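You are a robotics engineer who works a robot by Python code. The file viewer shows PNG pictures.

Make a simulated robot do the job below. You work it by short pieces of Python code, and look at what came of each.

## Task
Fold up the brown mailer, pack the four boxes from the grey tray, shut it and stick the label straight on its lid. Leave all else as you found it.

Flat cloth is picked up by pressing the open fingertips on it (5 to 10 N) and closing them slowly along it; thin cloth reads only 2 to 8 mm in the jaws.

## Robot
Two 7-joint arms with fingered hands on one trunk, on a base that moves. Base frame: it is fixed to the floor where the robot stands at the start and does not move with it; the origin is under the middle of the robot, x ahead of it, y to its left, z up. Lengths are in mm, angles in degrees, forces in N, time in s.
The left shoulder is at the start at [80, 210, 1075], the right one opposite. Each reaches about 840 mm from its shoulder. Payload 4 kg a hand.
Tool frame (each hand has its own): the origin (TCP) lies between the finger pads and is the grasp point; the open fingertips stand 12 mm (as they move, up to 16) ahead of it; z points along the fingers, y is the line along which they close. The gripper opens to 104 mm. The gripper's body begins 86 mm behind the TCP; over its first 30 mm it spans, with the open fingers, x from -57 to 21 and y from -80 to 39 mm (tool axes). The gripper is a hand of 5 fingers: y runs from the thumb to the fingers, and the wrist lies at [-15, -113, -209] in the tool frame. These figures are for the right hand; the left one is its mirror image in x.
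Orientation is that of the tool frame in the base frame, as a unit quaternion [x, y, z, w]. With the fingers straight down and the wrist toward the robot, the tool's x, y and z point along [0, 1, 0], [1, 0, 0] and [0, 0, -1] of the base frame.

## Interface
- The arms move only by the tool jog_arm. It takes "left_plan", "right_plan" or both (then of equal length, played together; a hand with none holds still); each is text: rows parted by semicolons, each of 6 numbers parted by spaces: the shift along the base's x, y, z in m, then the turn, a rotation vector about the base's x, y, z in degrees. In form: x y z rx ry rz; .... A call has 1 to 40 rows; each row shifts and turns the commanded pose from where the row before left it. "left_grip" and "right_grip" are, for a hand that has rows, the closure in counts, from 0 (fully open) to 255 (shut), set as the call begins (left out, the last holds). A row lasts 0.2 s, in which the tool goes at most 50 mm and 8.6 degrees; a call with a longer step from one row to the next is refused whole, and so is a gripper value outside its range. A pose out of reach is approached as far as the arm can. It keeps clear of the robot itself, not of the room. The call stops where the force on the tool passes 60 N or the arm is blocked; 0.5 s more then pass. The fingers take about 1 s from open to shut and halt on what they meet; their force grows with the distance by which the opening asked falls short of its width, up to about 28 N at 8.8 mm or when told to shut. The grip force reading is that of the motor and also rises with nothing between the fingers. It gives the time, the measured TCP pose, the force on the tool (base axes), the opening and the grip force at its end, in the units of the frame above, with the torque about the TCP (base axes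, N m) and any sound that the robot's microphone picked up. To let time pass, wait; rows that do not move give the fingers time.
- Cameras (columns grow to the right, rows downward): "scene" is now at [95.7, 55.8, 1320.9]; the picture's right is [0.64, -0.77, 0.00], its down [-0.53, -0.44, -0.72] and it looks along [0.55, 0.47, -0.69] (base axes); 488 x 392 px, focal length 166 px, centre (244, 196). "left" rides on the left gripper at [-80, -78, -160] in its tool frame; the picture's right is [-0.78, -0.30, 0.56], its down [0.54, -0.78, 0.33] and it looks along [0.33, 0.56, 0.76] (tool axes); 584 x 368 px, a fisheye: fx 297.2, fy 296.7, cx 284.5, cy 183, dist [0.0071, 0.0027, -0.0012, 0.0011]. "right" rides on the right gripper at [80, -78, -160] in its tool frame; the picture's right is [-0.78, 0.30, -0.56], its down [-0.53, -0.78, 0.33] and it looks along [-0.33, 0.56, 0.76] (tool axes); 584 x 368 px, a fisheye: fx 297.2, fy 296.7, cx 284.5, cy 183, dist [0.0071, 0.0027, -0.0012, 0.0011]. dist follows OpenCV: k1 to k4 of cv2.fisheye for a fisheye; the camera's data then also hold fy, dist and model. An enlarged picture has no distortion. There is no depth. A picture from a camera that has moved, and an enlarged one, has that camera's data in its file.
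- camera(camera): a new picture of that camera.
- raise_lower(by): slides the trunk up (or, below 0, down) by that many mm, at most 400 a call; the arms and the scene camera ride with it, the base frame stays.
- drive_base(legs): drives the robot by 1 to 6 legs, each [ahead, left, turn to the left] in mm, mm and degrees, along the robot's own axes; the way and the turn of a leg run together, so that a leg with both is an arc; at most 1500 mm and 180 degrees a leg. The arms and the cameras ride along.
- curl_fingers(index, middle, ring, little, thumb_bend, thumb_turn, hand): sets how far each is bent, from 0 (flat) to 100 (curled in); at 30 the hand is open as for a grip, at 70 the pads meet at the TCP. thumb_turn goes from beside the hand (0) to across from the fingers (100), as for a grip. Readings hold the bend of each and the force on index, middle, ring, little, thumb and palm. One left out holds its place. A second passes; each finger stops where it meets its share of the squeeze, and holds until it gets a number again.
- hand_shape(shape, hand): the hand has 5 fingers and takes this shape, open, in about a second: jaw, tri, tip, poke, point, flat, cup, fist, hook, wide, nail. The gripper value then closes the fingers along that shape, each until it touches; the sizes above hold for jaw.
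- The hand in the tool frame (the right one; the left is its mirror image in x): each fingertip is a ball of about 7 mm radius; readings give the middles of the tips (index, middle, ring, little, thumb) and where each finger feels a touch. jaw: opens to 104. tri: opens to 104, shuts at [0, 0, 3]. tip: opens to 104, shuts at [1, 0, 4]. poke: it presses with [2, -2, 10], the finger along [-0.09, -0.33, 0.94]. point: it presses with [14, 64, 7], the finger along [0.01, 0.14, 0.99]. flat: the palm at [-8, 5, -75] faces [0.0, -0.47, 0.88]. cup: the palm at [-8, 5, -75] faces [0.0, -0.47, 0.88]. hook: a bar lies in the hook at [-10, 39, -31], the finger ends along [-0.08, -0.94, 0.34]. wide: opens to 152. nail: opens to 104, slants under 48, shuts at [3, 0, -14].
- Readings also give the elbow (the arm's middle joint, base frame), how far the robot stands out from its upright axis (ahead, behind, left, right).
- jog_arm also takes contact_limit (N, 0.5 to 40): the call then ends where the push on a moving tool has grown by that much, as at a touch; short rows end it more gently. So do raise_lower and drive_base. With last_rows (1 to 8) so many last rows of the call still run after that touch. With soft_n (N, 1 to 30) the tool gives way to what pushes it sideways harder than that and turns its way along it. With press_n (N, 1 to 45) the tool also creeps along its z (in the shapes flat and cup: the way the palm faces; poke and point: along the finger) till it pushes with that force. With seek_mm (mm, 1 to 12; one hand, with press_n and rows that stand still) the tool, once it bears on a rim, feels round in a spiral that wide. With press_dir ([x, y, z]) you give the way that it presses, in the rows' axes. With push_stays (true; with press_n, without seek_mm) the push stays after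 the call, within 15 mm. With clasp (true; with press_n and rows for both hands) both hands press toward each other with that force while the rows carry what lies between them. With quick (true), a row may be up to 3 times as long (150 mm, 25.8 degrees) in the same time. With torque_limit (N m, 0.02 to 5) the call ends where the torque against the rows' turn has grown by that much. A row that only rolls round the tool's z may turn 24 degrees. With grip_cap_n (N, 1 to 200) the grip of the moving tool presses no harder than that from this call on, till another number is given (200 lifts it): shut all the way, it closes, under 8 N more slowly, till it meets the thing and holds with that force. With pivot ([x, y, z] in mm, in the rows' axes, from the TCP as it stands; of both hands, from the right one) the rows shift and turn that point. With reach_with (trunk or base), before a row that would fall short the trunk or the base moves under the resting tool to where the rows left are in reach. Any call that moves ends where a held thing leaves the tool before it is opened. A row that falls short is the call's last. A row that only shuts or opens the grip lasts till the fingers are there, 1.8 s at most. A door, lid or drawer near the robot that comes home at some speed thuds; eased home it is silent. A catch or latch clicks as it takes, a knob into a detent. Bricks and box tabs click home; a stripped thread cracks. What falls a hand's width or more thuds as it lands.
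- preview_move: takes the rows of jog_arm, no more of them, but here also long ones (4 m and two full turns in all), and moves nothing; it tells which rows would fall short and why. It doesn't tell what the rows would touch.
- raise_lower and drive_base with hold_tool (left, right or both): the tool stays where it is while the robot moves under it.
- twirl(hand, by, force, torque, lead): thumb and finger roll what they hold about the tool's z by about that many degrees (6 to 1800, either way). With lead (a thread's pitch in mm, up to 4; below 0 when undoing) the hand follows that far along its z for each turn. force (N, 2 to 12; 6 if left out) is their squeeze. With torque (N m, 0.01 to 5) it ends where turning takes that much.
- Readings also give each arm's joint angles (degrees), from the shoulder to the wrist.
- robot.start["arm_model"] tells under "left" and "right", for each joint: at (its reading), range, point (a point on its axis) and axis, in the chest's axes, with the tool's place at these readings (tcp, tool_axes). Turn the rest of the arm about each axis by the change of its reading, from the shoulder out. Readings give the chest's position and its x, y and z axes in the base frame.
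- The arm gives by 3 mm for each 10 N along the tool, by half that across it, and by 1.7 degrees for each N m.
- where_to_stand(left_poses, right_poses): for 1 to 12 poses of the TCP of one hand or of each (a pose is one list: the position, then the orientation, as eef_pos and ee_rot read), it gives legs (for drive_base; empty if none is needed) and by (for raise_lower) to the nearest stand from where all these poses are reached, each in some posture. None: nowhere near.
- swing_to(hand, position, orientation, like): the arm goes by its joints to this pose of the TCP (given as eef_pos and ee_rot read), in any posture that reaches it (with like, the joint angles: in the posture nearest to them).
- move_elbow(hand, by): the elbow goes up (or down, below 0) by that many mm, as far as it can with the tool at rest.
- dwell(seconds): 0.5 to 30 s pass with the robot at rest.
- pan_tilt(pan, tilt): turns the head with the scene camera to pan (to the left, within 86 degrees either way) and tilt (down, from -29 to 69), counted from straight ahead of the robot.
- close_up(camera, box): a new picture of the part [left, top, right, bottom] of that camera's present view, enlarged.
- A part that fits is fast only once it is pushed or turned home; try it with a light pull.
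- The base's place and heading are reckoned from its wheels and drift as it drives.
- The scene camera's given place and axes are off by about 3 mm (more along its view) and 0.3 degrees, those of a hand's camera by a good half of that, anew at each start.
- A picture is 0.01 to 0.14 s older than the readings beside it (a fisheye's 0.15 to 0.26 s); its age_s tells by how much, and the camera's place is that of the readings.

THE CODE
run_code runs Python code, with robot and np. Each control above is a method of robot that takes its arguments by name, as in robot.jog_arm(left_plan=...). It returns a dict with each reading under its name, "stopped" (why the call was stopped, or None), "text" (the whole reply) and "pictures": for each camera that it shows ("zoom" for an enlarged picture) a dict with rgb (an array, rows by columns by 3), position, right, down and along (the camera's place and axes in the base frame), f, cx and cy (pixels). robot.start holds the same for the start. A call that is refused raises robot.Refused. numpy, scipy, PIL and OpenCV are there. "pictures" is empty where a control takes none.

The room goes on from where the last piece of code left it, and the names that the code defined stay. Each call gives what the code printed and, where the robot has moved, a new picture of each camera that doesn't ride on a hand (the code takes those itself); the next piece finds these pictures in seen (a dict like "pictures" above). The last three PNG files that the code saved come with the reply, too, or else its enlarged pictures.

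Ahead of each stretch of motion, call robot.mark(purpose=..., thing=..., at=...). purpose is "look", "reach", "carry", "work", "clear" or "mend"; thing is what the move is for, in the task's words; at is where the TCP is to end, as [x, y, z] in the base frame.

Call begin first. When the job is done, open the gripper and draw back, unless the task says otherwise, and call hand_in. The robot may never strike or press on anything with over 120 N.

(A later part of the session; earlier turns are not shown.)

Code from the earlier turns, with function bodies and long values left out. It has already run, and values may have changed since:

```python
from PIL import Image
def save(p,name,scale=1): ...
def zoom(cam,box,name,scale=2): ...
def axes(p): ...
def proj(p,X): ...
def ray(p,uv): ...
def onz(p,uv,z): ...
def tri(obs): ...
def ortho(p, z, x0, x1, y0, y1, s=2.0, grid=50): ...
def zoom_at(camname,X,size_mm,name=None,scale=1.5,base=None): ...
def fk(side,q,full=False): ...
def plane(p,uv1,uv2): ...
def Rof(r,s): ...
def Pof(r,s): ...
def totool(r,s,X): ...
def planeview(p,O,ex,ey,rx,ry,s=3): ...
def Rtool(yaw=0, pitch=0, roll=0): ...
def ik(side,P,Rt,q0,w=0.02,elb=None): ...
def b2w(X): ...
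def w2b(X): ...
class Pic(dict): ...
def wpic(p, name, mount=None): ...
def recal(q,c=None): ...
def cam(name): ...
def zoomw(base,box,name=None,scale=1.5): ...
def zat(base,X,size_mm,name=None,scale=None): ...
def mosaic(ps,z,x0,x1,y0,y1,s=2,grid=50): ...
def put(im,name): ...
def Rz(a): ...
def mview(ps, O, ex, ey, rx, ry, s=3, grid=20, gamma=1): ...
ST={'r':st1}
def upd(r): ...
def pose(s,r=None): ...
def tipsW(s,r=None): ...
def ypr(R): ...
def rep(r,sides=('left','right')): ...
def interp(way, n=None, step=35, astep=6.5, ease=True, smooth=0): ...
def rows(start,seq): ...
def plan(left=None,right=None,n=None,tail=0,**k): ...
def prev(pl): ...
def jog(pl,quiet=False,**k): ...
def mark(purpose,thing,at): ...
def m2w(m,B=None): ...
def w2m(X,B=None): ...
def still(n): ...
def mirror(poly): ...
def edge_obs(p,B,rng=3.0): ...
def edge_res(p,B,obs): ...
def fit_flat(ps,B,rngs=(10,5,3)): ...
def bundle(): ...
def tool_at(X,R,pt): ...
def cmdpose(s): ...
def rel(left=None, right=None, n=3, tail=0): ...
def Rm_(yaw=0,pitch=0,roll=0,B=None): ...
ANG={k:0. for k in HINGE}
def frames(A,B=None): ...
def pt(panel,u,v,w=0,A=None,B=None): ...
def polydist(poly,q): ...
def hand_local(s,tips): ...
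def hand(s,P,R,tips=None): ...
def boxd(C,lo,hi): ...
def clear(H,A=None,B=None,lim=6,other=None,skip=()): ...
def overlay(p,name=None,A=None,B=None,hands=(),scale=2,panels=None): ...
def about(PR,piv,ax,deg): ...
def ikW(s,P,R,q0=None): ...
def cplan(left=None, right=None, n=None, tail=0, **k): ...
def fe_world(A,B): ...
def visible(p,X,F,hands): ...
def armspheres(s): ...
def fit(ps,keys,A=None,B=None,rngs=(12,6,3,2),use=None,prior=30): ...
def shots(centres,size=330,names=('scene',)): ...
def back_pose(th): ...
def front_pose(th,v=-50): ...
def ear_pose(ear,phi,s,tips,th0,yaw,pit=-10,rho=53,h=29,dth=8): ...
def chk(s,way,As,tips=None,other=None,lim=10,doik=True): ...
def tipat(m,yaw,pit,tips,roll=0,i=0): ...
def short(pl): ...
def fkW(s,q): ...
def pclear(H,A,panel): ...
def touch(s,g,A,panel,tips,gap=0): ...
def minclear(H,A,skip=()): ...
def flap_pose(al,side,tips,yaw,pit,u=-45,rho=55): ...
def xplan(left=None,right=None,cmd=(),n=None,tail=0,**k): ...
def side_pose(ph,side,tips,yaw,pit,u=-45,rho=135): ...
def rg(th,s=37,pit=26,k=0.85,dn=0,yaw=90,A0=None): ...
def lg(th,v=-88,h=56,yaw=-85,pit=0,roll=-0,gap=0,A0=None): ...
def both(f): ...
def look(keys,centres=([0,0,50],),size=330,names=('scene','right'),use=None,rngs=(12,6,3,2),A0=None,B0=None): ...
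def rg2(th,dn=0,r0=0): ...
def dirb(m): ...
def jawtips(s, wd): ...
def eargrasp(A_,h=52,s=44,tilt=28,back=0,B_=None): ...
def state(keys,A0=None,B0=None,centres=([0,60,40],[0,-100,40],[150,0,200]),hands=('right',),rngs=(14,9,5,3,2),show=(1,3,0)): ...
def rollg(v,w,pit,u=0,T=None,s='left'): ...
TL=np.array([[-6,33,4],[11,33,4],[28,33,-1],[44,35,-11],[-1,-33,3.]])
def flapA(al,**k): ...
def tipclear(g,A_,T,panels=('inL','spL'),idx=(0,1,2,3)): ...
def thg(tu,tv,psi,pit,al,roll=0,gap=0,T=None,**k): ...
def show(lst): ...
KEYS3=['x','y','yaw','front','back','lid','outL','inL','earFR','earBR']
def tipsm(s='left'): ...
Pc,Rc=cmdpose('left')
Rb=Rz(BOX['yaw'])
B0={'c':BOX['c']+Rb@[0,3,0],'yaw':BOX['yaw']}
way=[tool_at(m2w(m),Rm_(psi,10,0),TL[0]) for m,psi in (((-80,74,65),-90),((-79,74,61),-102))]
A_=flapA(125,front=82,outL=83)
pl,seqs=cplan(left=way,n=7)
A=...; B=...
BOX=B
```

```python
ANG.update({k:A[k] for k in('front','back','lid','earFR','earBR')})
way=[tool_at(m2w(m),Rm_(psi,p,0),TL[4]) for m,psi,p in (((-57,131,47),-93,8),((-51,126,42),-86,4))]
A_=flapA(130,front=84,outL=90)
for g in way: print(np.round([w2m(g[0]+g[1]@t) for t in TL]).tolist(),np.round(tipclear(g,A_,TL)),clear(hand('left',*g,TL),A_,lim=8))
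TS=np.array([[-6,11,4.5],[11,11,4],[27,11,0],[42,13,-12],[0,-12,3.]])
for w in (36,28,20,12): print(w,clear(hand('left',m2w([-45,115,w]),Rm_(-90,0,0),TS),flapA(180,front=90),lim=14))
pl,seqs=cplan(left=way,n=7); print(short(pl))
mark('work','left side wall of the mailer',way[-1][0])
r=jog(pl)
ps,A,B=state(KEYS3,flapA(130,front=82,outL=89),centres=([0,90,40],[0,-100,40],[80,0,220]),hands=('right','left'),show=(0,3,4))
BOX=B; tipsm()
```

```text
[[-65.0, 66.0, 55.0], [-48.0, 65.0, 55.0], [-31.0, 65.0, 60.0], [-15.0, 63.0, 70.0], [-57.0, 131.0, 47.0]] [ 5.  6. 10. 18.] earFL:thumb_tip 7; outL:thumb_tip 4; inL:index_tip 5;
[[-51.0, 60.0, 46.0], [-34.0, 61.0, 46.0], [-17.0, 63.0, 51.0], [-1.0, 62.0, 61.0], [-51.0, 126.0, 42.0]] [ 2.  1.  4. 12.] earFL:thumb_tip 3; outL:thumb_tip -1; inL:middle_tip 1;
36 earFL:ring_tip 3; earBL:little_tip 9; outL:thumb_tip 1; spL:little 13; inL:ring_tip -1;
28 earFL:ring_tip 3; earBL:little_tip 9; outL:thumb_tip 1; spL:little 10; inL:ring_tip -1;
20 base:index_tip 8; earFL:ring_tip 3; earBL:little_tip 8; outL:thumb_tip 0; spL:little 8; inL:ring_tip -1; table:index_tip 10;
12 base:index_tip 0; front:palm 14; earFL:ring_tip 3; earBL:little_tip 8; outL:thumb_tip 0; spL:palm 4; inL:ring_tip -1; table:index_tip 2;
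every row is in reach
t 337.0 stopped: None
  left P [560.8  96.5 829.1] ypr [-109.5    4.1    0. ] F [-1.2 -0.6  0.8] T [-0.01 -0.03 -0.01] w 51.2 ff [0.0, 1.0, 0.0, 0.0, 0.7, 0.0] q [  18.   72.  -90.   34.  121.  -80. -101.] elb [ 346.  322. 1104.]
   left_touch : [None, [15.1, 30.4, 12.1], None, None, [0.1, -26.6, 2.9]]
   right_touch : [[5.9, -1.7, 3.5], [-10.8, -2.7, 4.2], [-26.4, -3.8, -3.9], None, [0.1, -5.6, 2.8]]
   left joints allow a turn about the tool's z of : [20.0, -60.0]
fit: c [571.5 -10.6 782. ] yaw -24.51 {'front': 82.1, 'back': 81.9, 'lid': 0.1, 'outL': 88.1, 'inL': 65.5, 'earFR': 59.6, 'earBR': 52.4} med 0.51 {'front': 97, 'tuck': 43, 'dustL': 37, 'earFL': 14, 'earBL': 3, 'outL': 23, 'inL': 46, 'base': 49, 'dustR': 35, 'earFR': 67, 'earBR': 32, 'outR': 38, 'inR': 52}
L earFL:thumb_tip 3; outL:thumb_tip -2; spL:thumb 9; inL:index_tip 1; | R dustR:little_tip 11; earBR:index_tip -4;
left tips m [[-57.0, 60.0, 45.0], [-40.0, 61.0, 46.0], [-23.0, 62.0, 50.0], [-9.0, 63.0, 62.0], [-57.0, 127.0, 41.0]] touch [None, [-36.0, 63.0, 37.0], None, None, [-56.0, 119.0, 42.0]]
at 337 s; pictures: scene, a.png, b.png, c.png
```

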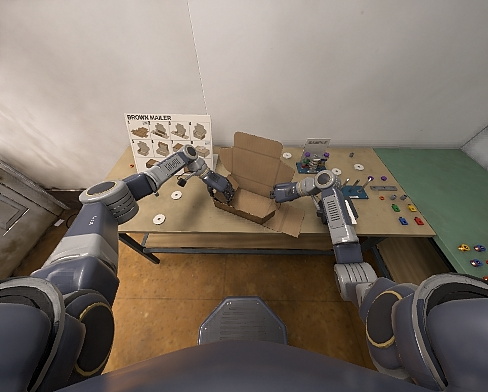

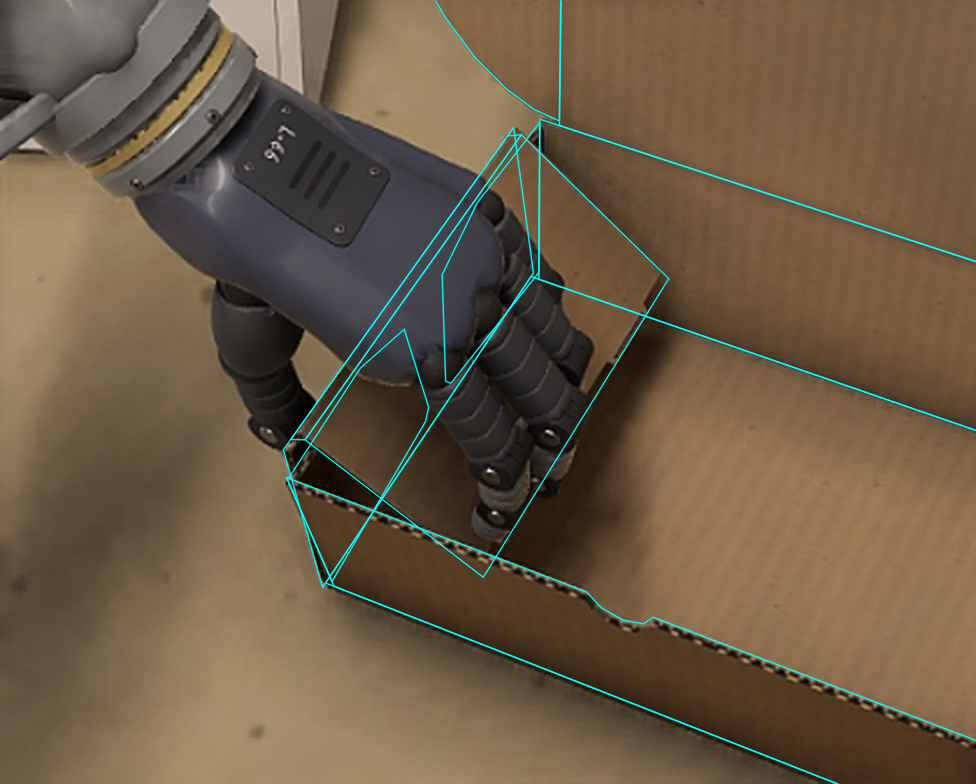

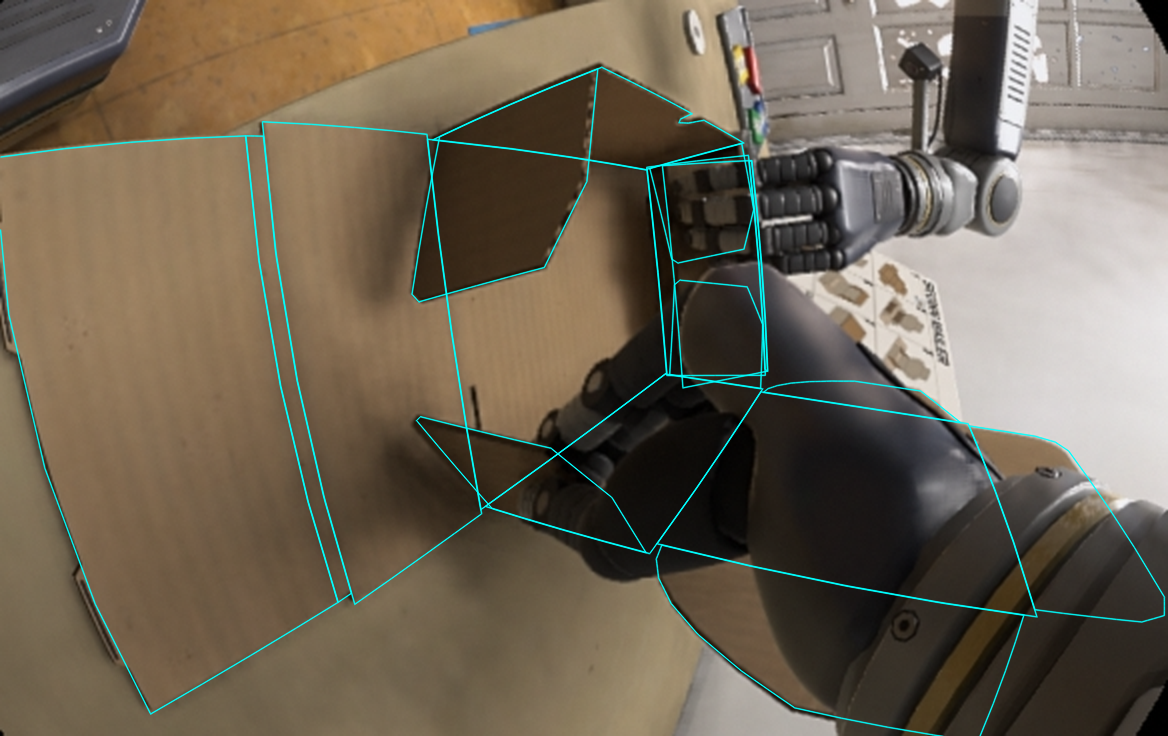

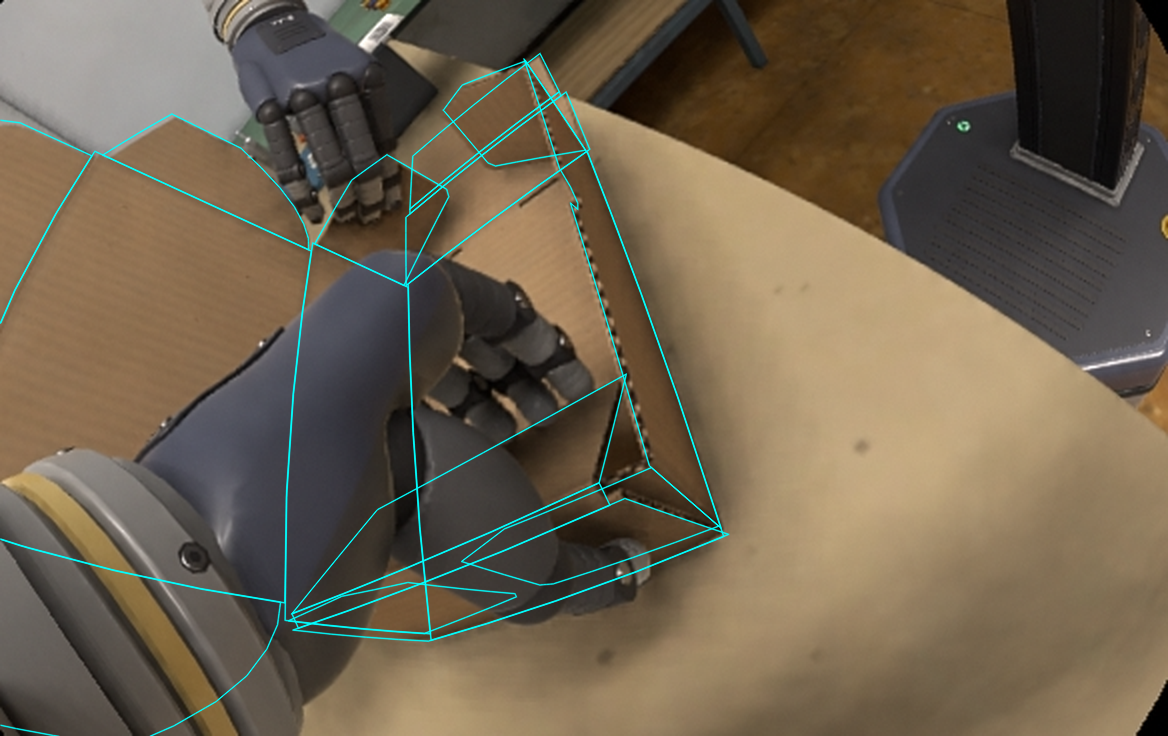

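```python
ANG.update({k:A[k] for k in('front','back','lid','earFR','earBR')})
g=(m2w([-53,114.5,33]),Rm_(-87,1,0))
pl,seqs=cplan(left=[g],n=3,tail=3,ease=False)
mark('work','left side wall of the mailer',g[0])
r=jog(pl,left_grip=255,grip_cap_n=7)
ps,A,B=state(['x','y','yaw','front','back','lid','outL','earFR','earBR'],flapA(176,front=86,back=86,outL=90),centres=([0,90,40],[0,-100,40],[80,0,220]),hands=('right','left'),show=(0,3,4))
BOX=B; tipsm(); print(r['left_grip_force'])
```

```text
t 338.6 stopped: None
  left P [570.7 113.4 813.4] ypr [-112.2    1.7    0.4] F [-1.2 -3.   2.9] T [-0.07  0.06  0.04] w 37.5 ff [2.4, 1.6, 0.2, 0.1, 0.4, 0.0] q [  15.   72.  -90.   27.  120.  -83. -108.] elb [ 349.  303. 1105.]
   left_mean force : [1.27, -3.18, 1.99]
   left_touch : [[-4.6, 21.6, 5.3], [10.0, 23.1, 7.2], None, None, None]
   right_mean force : [-1.39, 2.55, 0.12]
   right_touch : [[5.6, -1.2, 3.4], [-11.1, -1.1, 5.3], [-26.5, -2.0, -2.5], None, [0.0, -4.7, 1.7]]
   left joints allow a turn about the tool's z of : [10.0, -60.0]
fit: c [574.7  -3.9 782. ] yaw -26.53 {'front': 82.4, 'back': 83.3, 'lid': -1.1, 'outL': 91.7, 'earFR': 60.0, 'earBR': 44.0} med 0.45 {'front': 98, 'tuck': 41, 'dustL': 34, 'earFL': 6, 'earBL': 12, 'outL': 18, 'inL': 15, 'base': 48, 'dustR': 35, 'earFR': 67, 'earBR': 37, 'outR': 39, 'inR': 58}
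L front:index_tip 11; earFL:thumb_tip 2; outL:thumb_tip -1; inL:thumb_tip 9; | R dustR:little_tip 6; earBR:ring_tip -5;
left tips m [[-61.0, 76.0, 28.0], [-43.0, 77.0, 29.0], [-27.0, 78.0, 33.0], [-12.0, 82.0, 44.0], [-59.0, 125.0, 28.0]] touch [[-59.0, 81.0, 27.0], [-44.0, 81.0, 25.0], None, None, None]
5.0
at 339 s; pictures: scene, a.png, b.png, c.png
```

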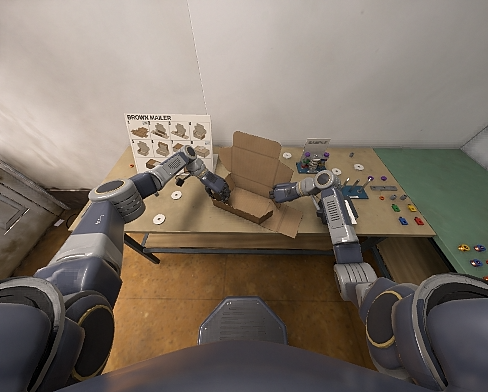

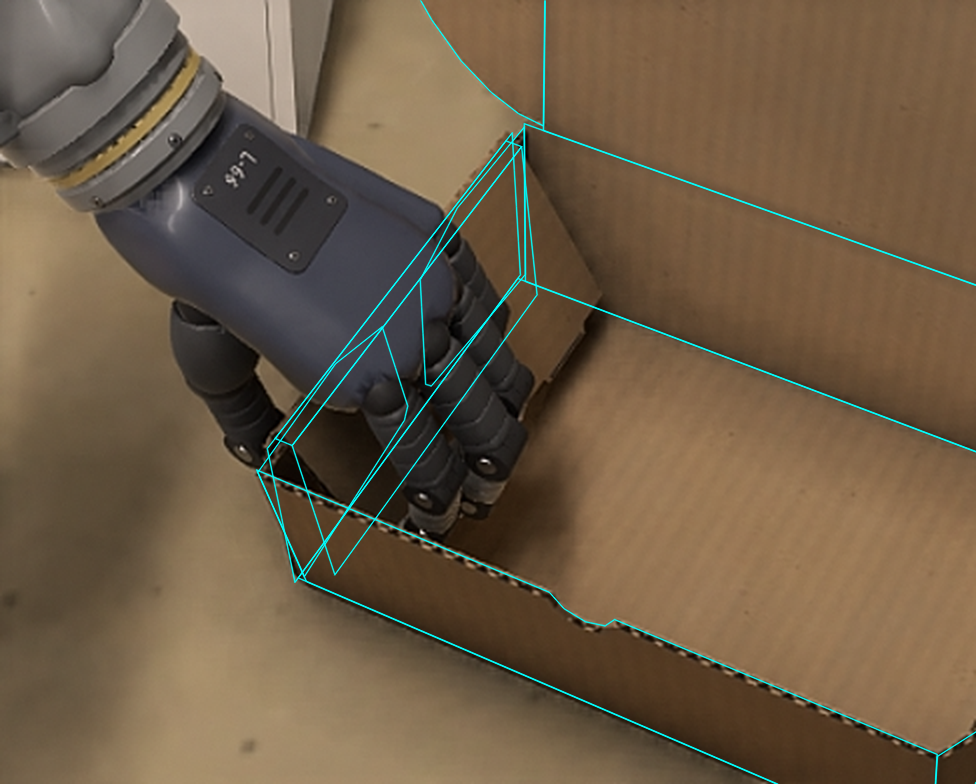

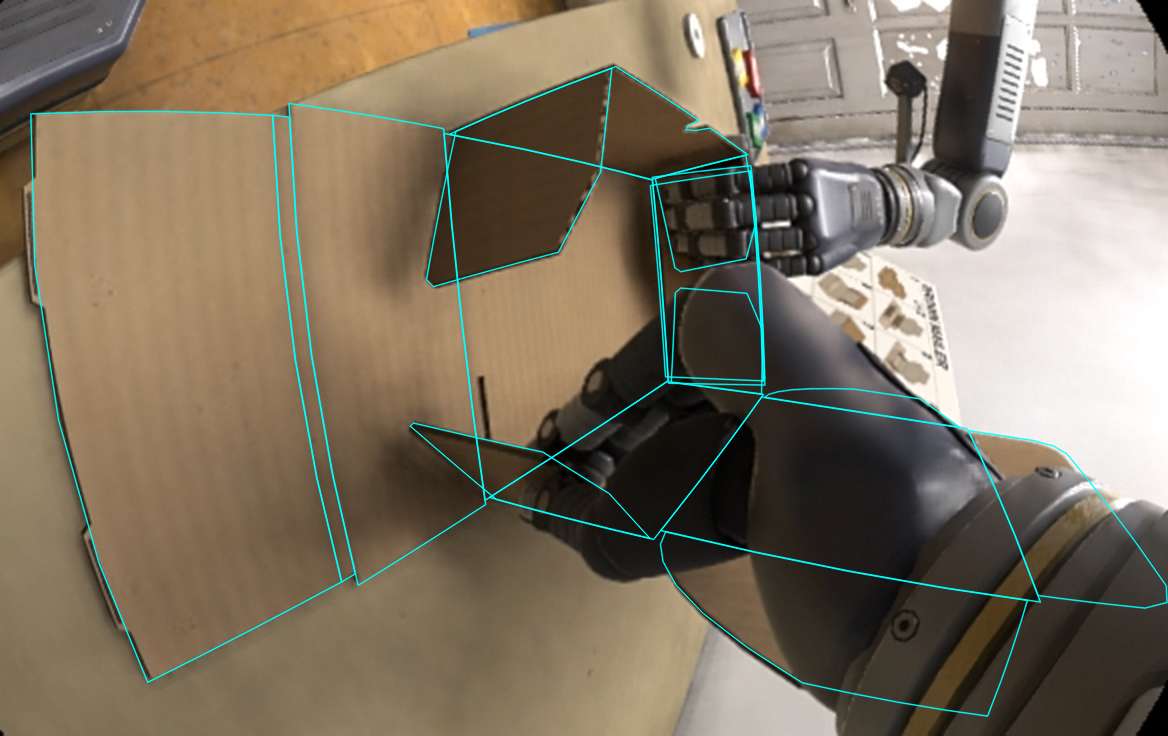

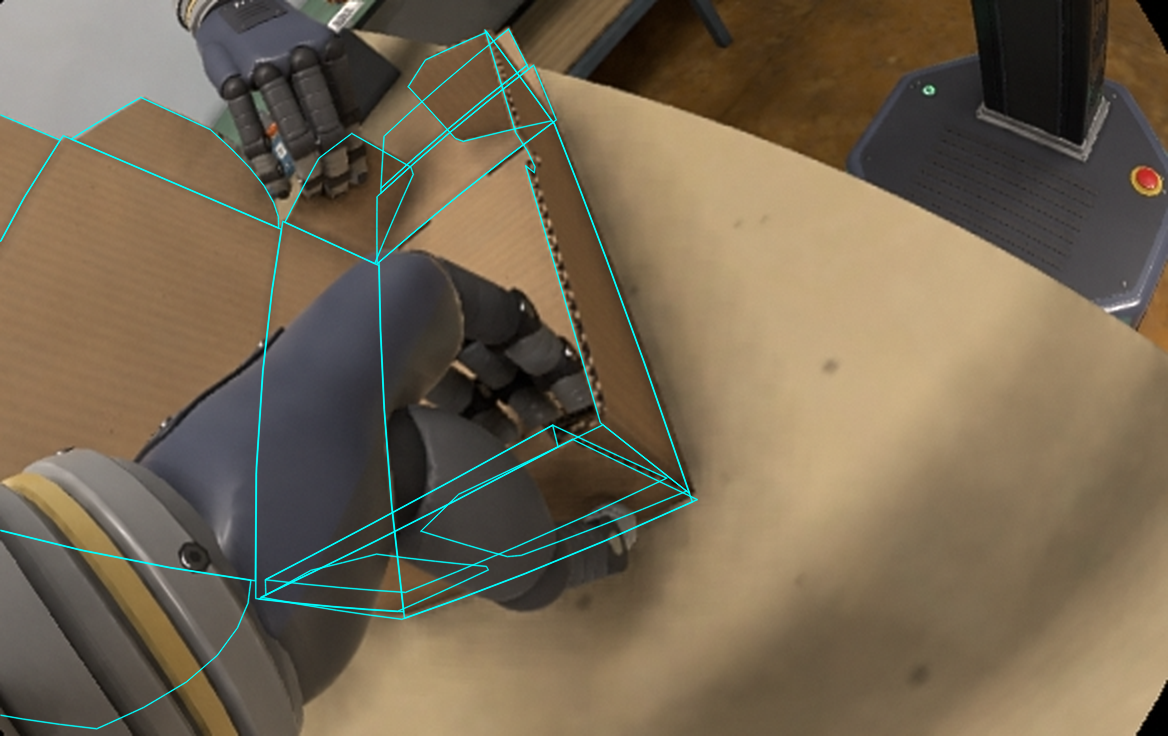

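```python
r=jog({'left_plan':still(6)},left_grip=255,grip_cap_n=10)
print(r['left_grip_force'],np.round(r['left_fingertips']).tolist())
ps,A,B=state(['x','y','yaw','front','back','lid','outL','earFR','earBR'],flapA(176,front=86,back=86,outL=90,earBR=55),B0={'c':BOX['c']+[-2,-5,0],'yaw':-25},centres=([0,90,40],[0,-100,40],[80,0,220]),hands=('right','left'),show=(0,3,4))
BOX=B; tipsm()
```

```text
t 340.0 stopped: None
  left P [570.7 113.4 813.4] ypr [-112.2    1.7    0.4] F [ 0.4 -2.7  2.2] T [-0.06 -0.01  0.  ] w 37.3 ff [2.2, 1.4, 0.4, 0.1, 0.4, 0.0] q [  15.   72.  -90.   27.  120.  -83. -108.] elb [ 349.  303. 1105.]
   left_mean force : [1.62, -3.43, 1.66]
   left_touch : [[-5.2, 20.6, 5.6], [10.8, 22.5, 6.9], [29.1, 21.6, 2.8], None, [0.1, -13.7, 1.9]]
   right_mean force : [-1.41, 2.77, -0.16]
   right_touch : [[6.0, -1.8, 4.1], [-10.9, -1.9, 4.4], [-27.0, -0.8, -2.9], None, [-0.3, -4.8, 2.5]]
   left joints allow a turn about the tool's z of : [10.0, -60.0]
5.0 [[-7.0, 26.0, 4.0], [11.0, 27.0, 4.0], [27.0, 27.0, 0.0], [42.0, 25.0, -12.0], [-1.0, -22.0, 2.0]]
fit: c [574.7  -3.7 782. ] yaw -26.57 {'front': 82.3, 'back': 83.2, 'lid': -1.0, 'outL': 91.8, 'earFR': 60.0, 'earBR': 43.8} med 0.44 {'front': 99, 'tuck': 41, 'dustL': 33, 'earFL': 6, 'earBL': 12, 'outL': 17, 'inL': 15, 'base': 48, 'dustR': 34, 'earFR': 67, 'earBR': 35, 'outR': 39, 'inR': 56}
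L front:index_tip 11; earFL:thumb_tip 2; outL:thumb_tip -1; inL:thumb_tip 9; | R dustR:little_tip 6; earBR:ring_tip -6;
left tips m [[-60.0, 76.0, 28.0], [-42.0, 77.0, 29.0], [-27.0, 78.0, 32.0], [-12.0, 81.0, 44.0], [-59.0, 125.0, 28.0]] touch [[-60.0, 82.0, 26.0], [-43.0, 81.0, 25.0], [-25.0, 84.0, 29.0], None, [-57.0, 117.0, 29.0]]
at 340 s; pictures: scene, a.png, b.png, c.png
```

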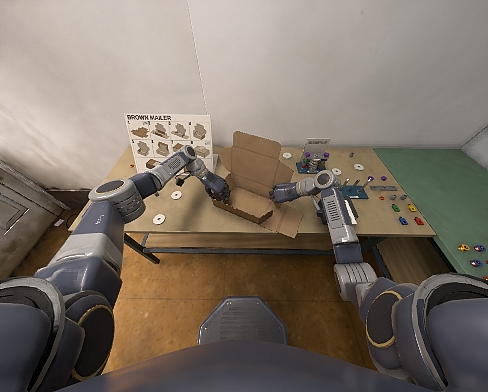

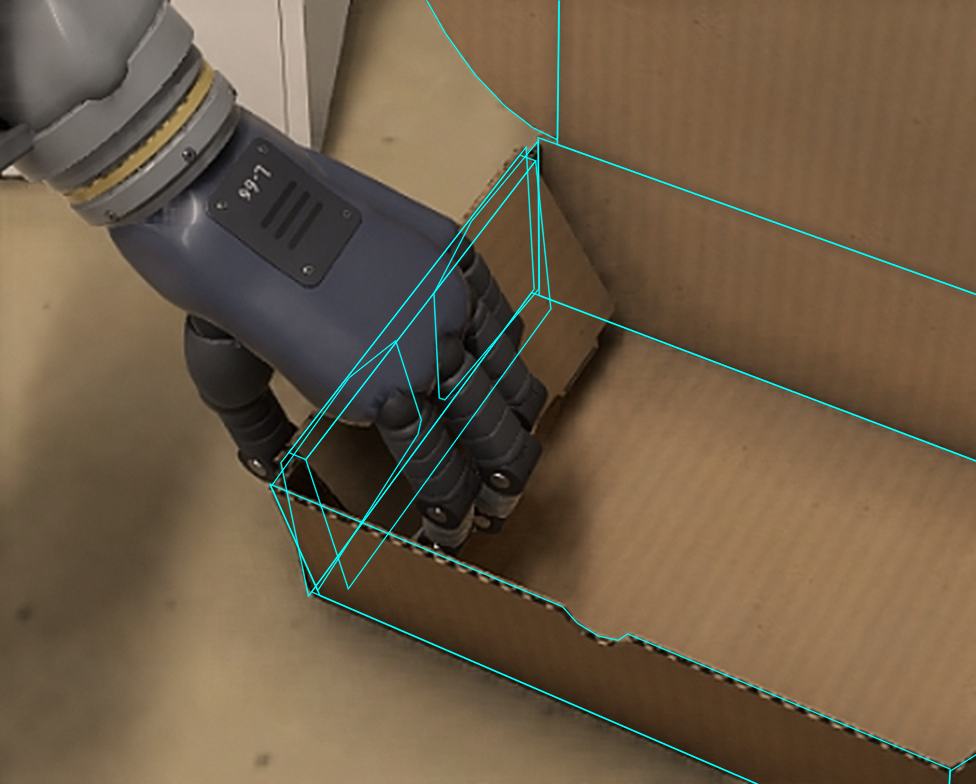

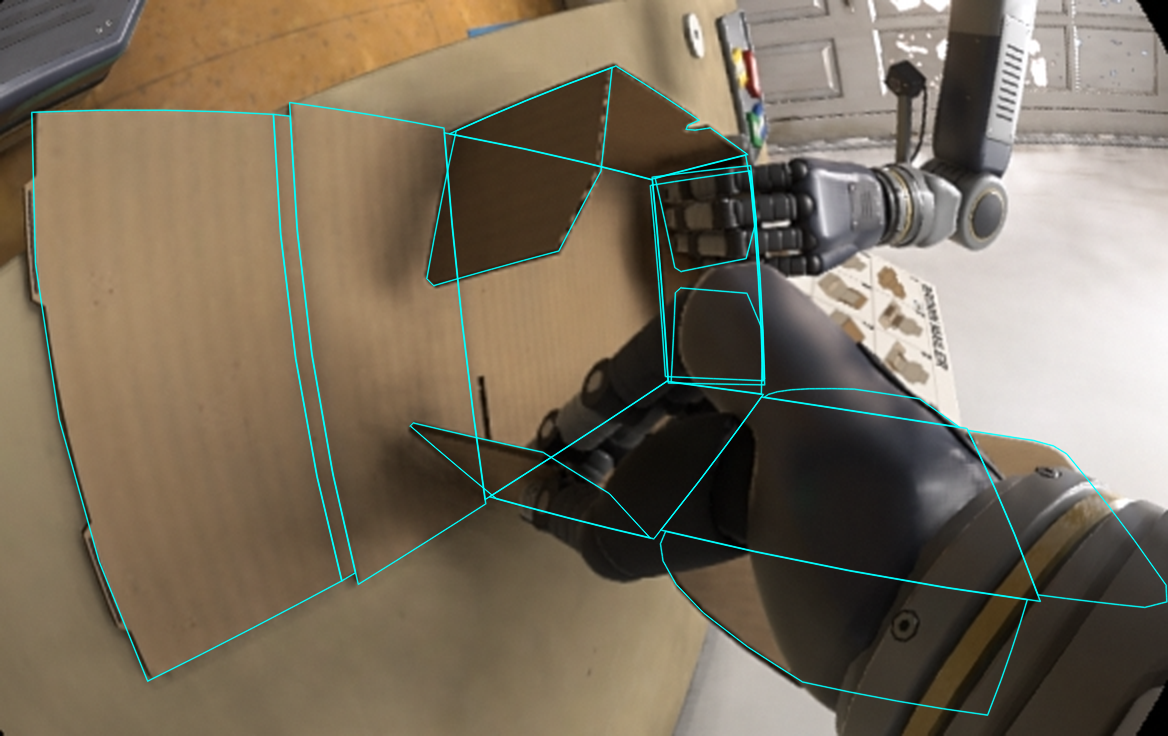

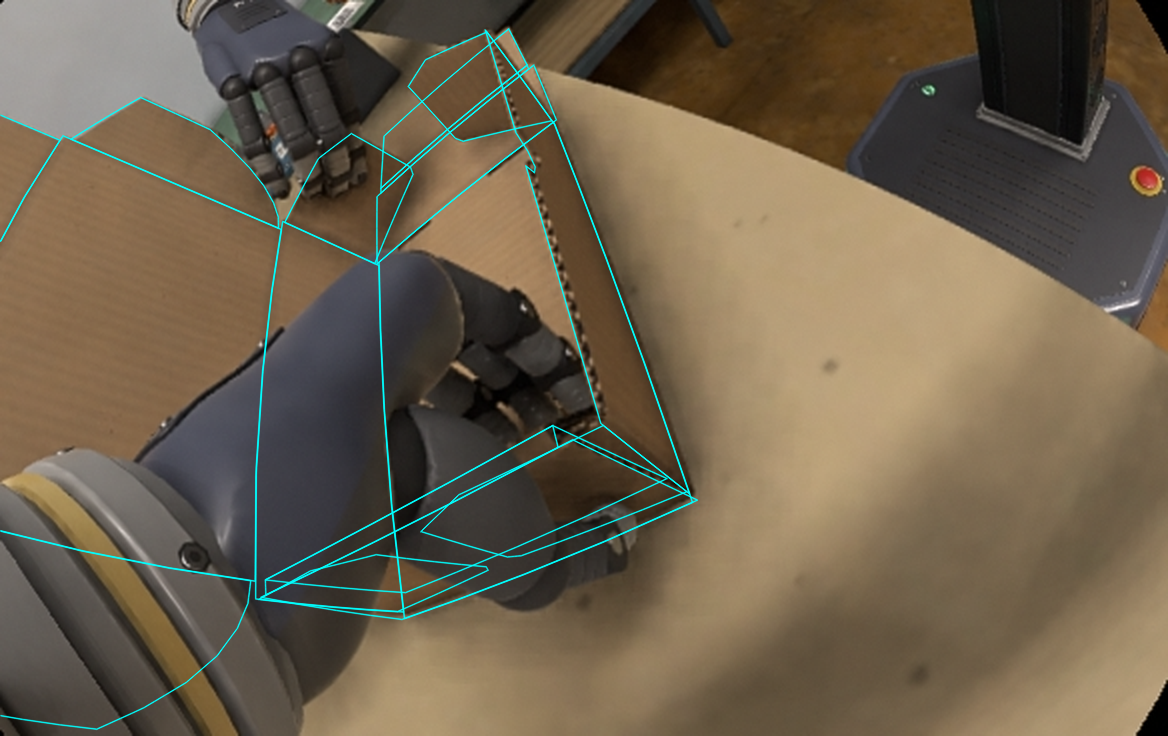

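```python
r=jog({'left_plan':still(5)},left_grip=234,grip_cap_n=14)
print(r['left_grip_force'],np.round(r['left_fingertips']).tolist())
ps,A,B=state(['x','y','yaw','front','back','lid','outL','earFR','earBR'],flapA(176,front=84,back=84,outL=90,earBR=52),B0={'c':BOX['c']+[-2,-5,0],'yaw':-25},centres=([0,90,40],[0,-100,40],[80,0,220]),hands=('right','left'),show=(0,3,4))
BOX=B; tipsm()
```

```text
t 342.1 stopped: None
  left P [570.8 113.9 813.5] ypr [-112.2    1.8    0.3] F [-0.3 -1.4  0.1] T [-0.   -0.03 -0.07] w 29.2 ff [6.0, 3.3, 0.8, 1.0, 11.0, 0.0] q [  15.   72.  -90.   27.  120.  -83. -108.] elb [ 353.  305. 1100.]
   left_mean force : [0.94, -1.7, 0.26]
   left_touch : [[-5.0, 16.7, 5.6], [10.5, 19.5, 5.9], [28.5, 17.9, 1.9], [43.1, 14.3, -10.1], [-0.9, -12.8, 2.3]]
   right_mean force : [-0.65, 1.49, -0.45]
   right_touch : [[6.7, -1.5, 3.1], [-11.8, -0.9, 4.0], [-27.3, -2.1, -1.3], None, [0.4, -5.4, 1.5]]
   left joints allow a turn about the tool's z of : [10.0, -60.0]
14.0 [[-6.0, 22.0, 4.0], [11.0, 22.0, 4.0], [27.0, 23.0, 1.0], [42.0, 18.0, -11.0], [0.0, -18.0, 2.0]]
fit: c [575.   -5.5 782. ] yaw -26.24 {'front': 82.9, 'back': 83.6, 'lid': -1.4, 'outL': 93.5, 'earFR': 59.5, 'earBR': 45.0} med 0.51 {'front': 100, 'tuck': 40, 'dustL': 31, 'earFL': 5, 'earBL': 12, 'outL': 19, 'inL': 16, 'base': 46, 'dustR': 36, 'earFR': 66, 'earBR': 32, 'outR': 39, 'inR': 54}
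L front:index_tip 11; earFL:thumb_tip -0; outL:thumb_tip -2; inL:thumb_tip 8; | R dustR:little_tip 7; earBR:index_tip -4;
left tips m [[-61.0, 83.0, 28.0], [-44.0, 84.0, 28.0], [-28.0, 84.0, 32.0], [-14.0, 91.0, 44.0], [-58.0, 123.0, 29.0]] touch [[-60.0, 88.0, 26.0], [-45.0, 86.0, 26.0], [-27.0, 89.0, 30.0], [-13.0, 94.0, 42.0], [-58.0, 118.0, 29.0]]
at 342 s; pictures: scene, a.png, b.png, c.png
```

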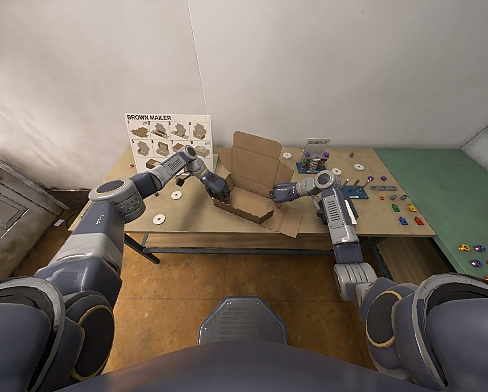

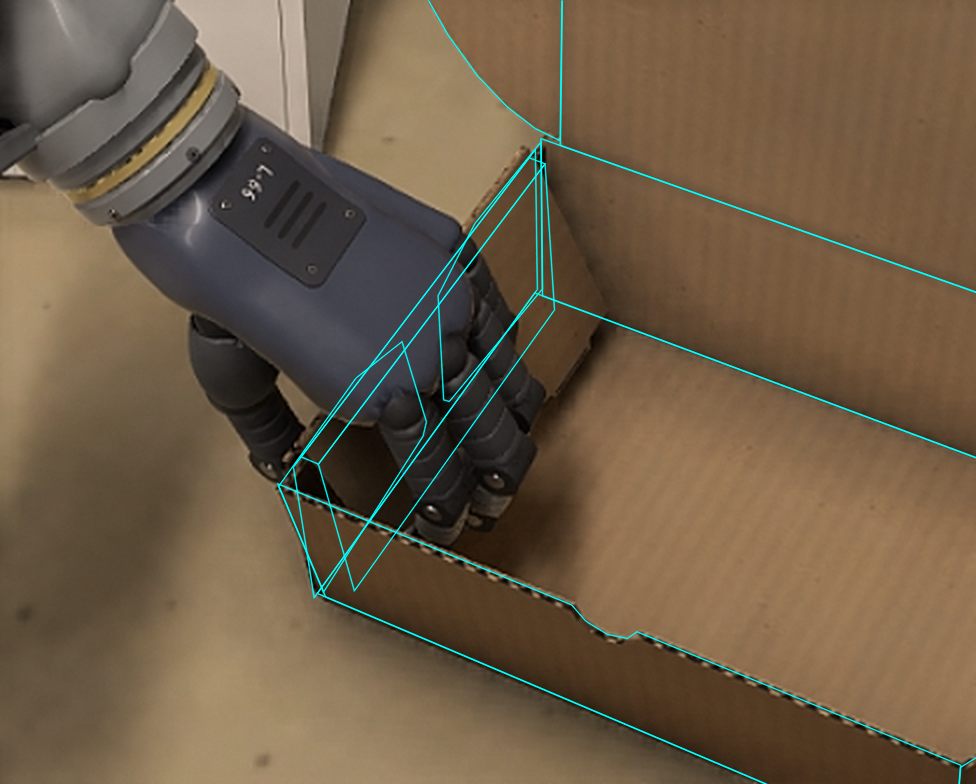

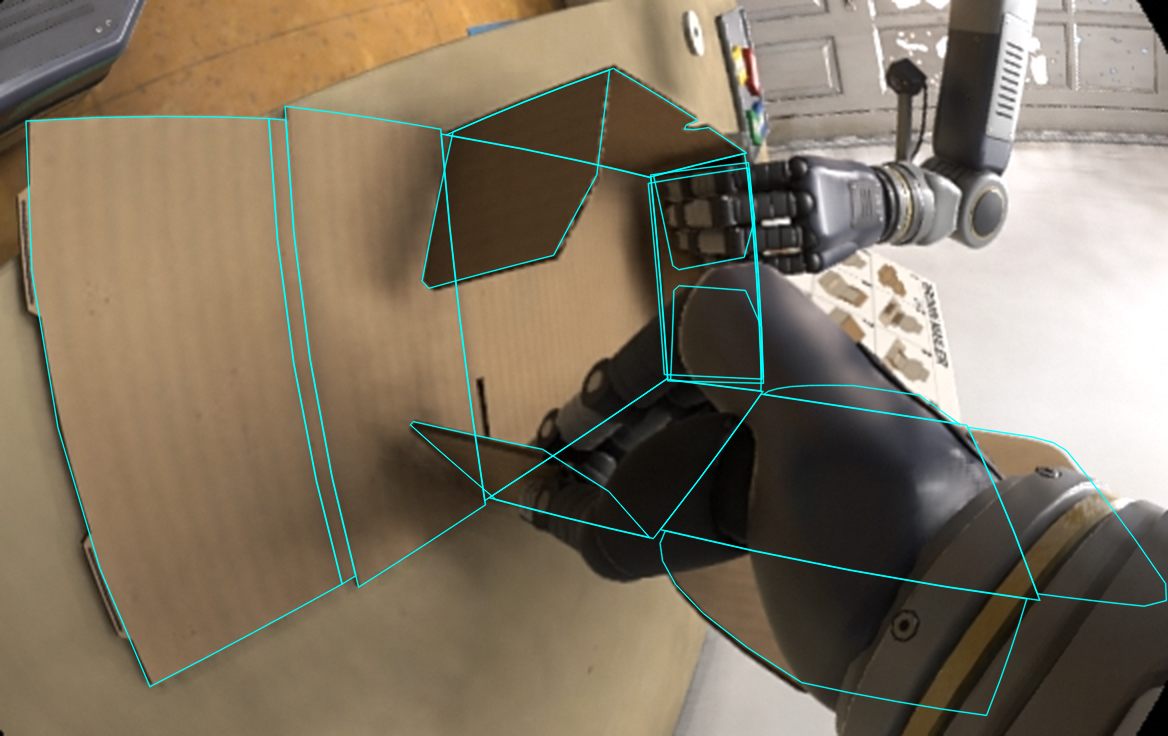

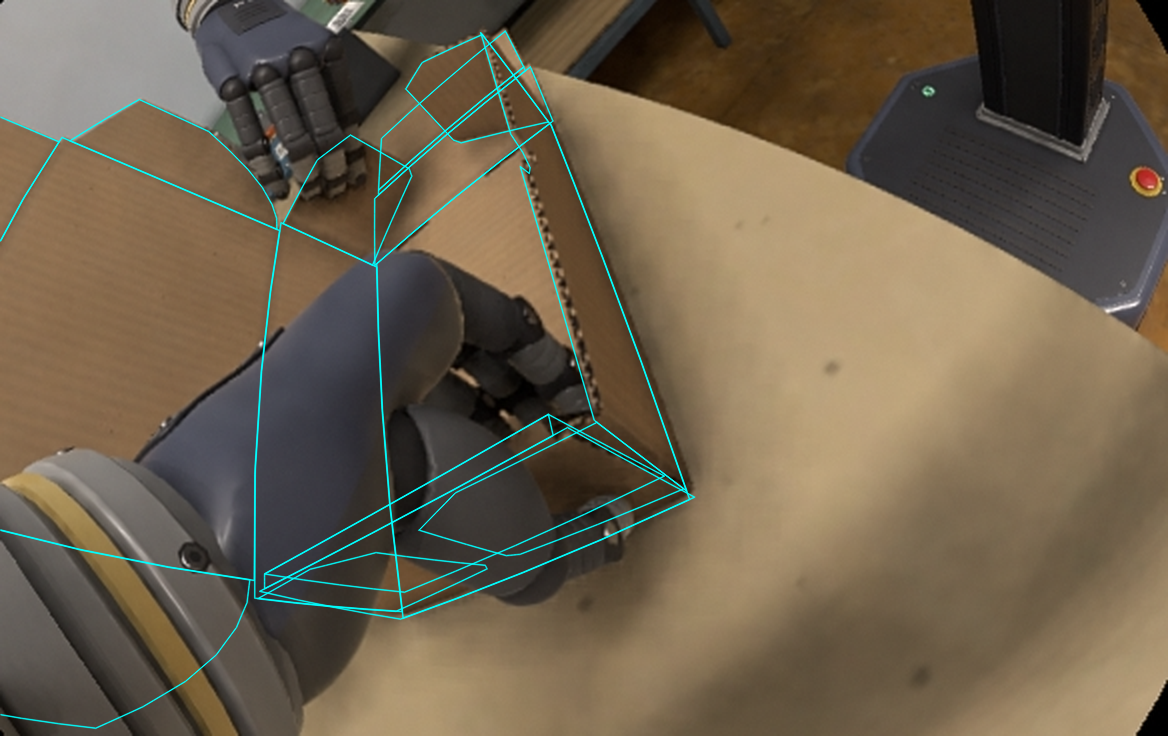

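```python
ANG.update({k:A[k] for k in('front','back','lid','earFR','earBR')})
A_=flapA(153)
bs=cam('scene'); bl=cam('left'); br=cam('right')
z1=zat(bs,m2w([60,105,55]),120); z2=zat(bl,m2w([-76,110,62]),70); z3=zat(br,m2w([40,100,40]),170); z4=zat(bs,m2w([-70,110,60]),100)
def gam(p,g=0.6): 
    return (255*(p['rgb']/255.)**g).astype(np.uint8)
im=np.hstack([np.array(Image.fromarray(gam(z)).resize((800,int(800*z['rgb'].shape[0]/z['rgb'].shape[1])),Image.LANCZOS)) for z in (z1,z4)]); put(im,'a.png')
put(np.array(Image.fromarray(gam(z2)).resize((1000,1000),Image.LANCZOS)),'b.png')
put(np.array(Image.fromarray(gam(z3,0.5)).resize((1000,1000),Image.LANCZOS)),'c.png')
```

```text
at 342 s; pictures: a.png, b.png, c.png
```

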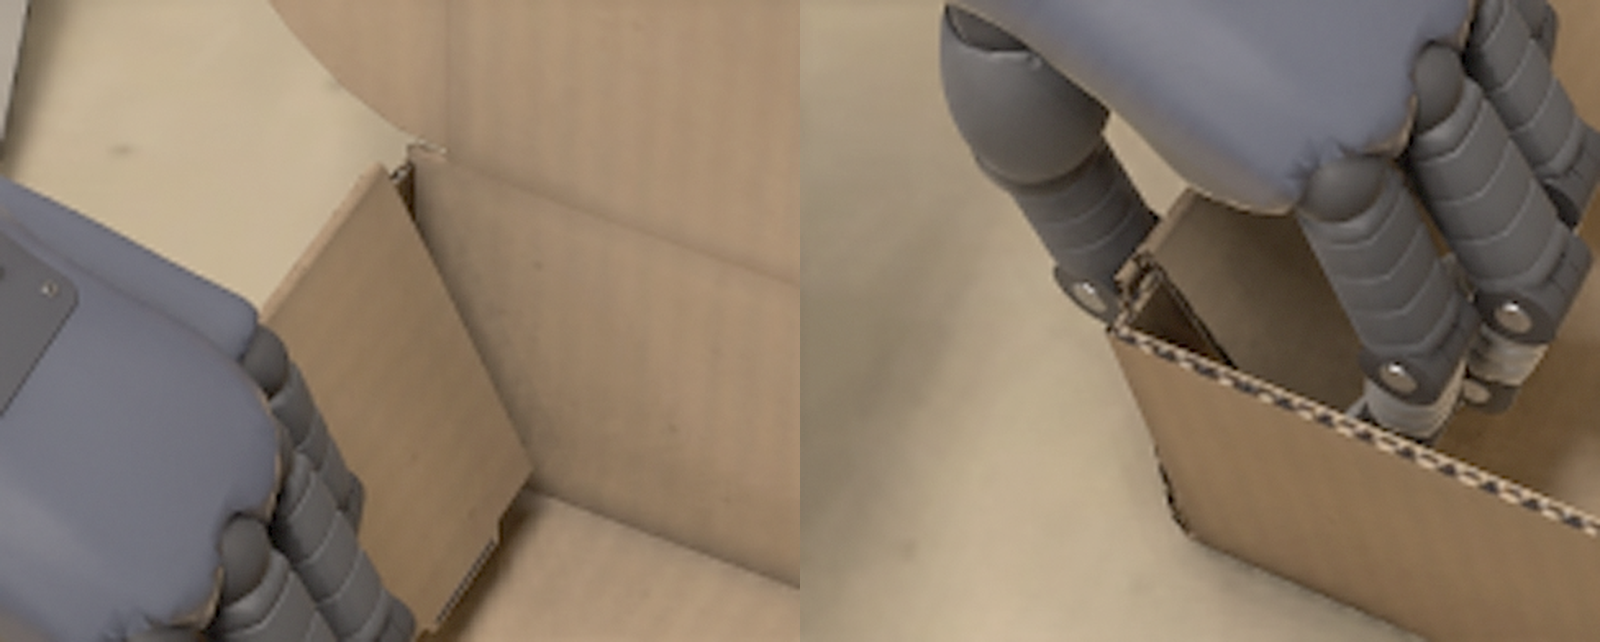

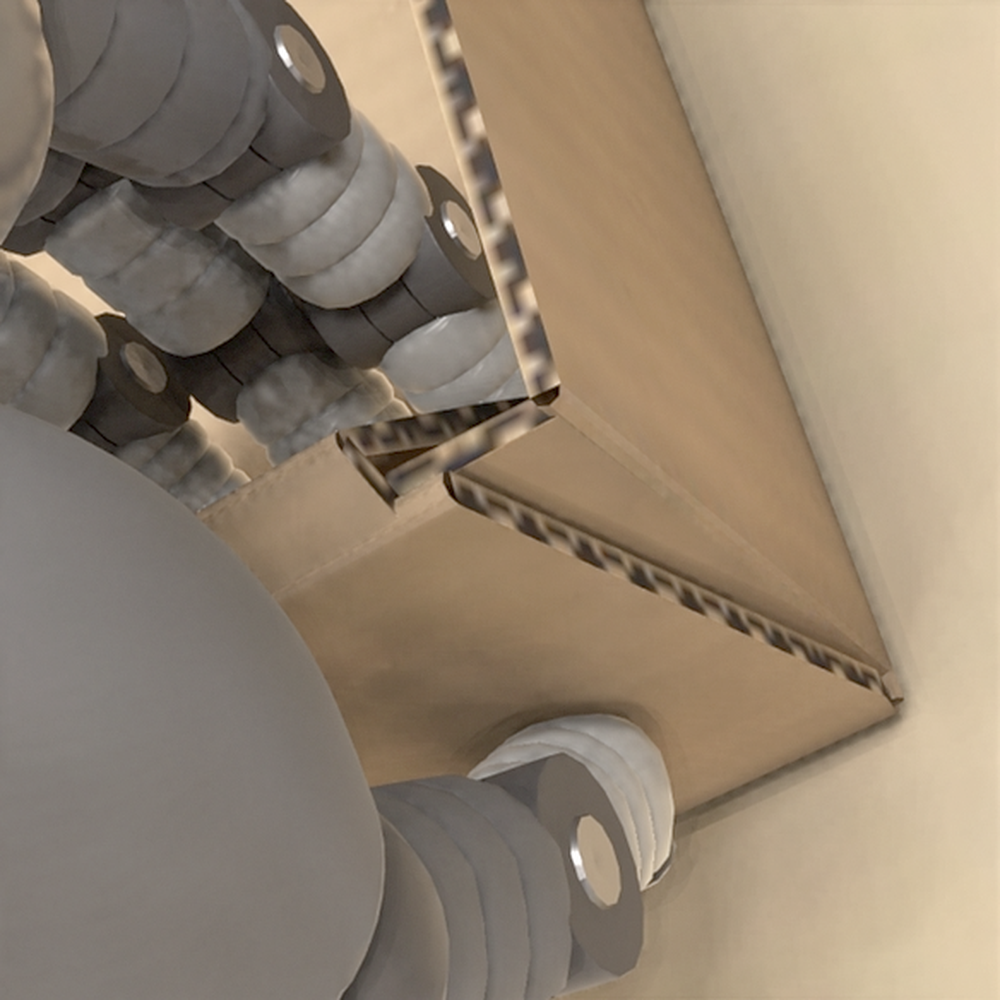

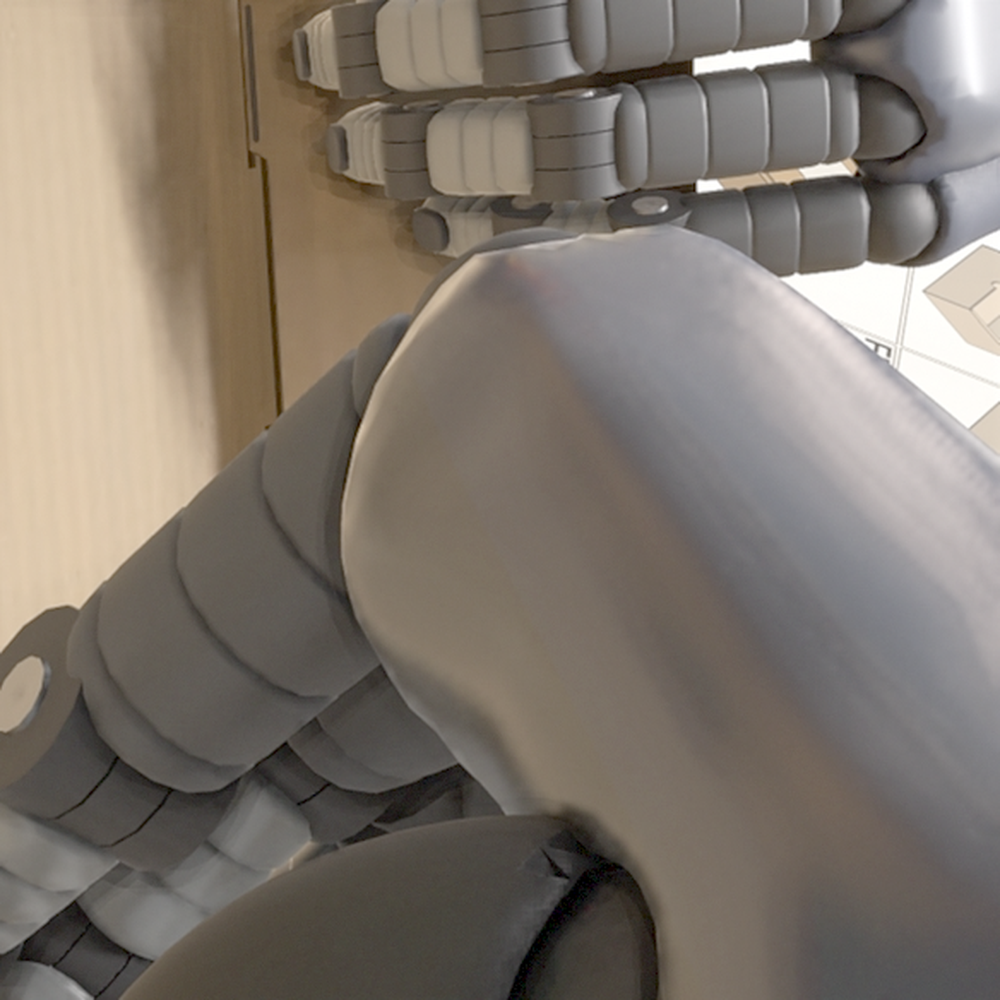

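```python
print(z2['rgb'].shape); sc=z2['rgb'].shape[0]/1000
def onu(p,uv,u):
    o=p['position']; d=ray(p,np.array(uv,float)); d=d[1] if isinstance(d,tuple) else d
    om=w2m(o); dm=w2m(o+d)-om; return om+dm*(u-om[0])/dm[0]
for nm,uv,u in (('outer top out',(444,476),-78),('outer top in',(456,474),-78),('outer bottom',(900,704),-78),('spine c1 top',(394,508),-73.5),('spine c1 under',(400,495),-73.5),('spine c2 top',(337,440),-73.5),('spine c2 under',(350,443),-73.5),('inner edge',(525,400),-71),('inner edge in',(450,432),-72),('front top corner',(558,392),-85)):
    print(nm,np.round(onu(z2,np.array(uv)*sc,u),1))
zz=zat(bl,m2w([-75,113,76]),24); put(np.array(Image.fromarray(gam(zz)).resize((1000,1000),Image.LANCZOS)),'a.png')
ps=[z1,z3,zat(bs,m2w([0,90,40]),260)]
A2,B2=fit(ps,['inL','spL','outL'],A=flapA(154,front=83,back=83.6),rngs=(5,3,2),use=['inL','outL'])
print(np.round(w2m(pt('inL',0,272.3,0,A2)),1)); overlay(z1,'b.png',A2); overlay(z3,'c.png',A2)
```

```text
(584, 584, 3)
outer top out [-78.  114.   72.7]
outer top in [-78.  113.3  71. ]
outer bottom [-78.  115.3  -2. ]
spine c1 top [-73.5 114.3  72.6]
spine c1 under [-73.5 112.9  71.4]
spine c2 top [-73.5 110.5  77.9]
spine c2 under [-73.5 110.3  76.3]
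inner edge [-71.   93.6  42.7]
inner edge in [-72.  102.8  59.1]
front top corner [-85.  108.7  66.2]
fit: c [575.   -5.5 782. ] yaw -26.24 {'inL': 119.9, 'spL': 35.5, 'outL': 91.0} med 0.14 {'outL': 4, 'inL': 29}
[-0.  83.6 12.4]
at 342 s; pictures: a.png, b.png, c.png
```

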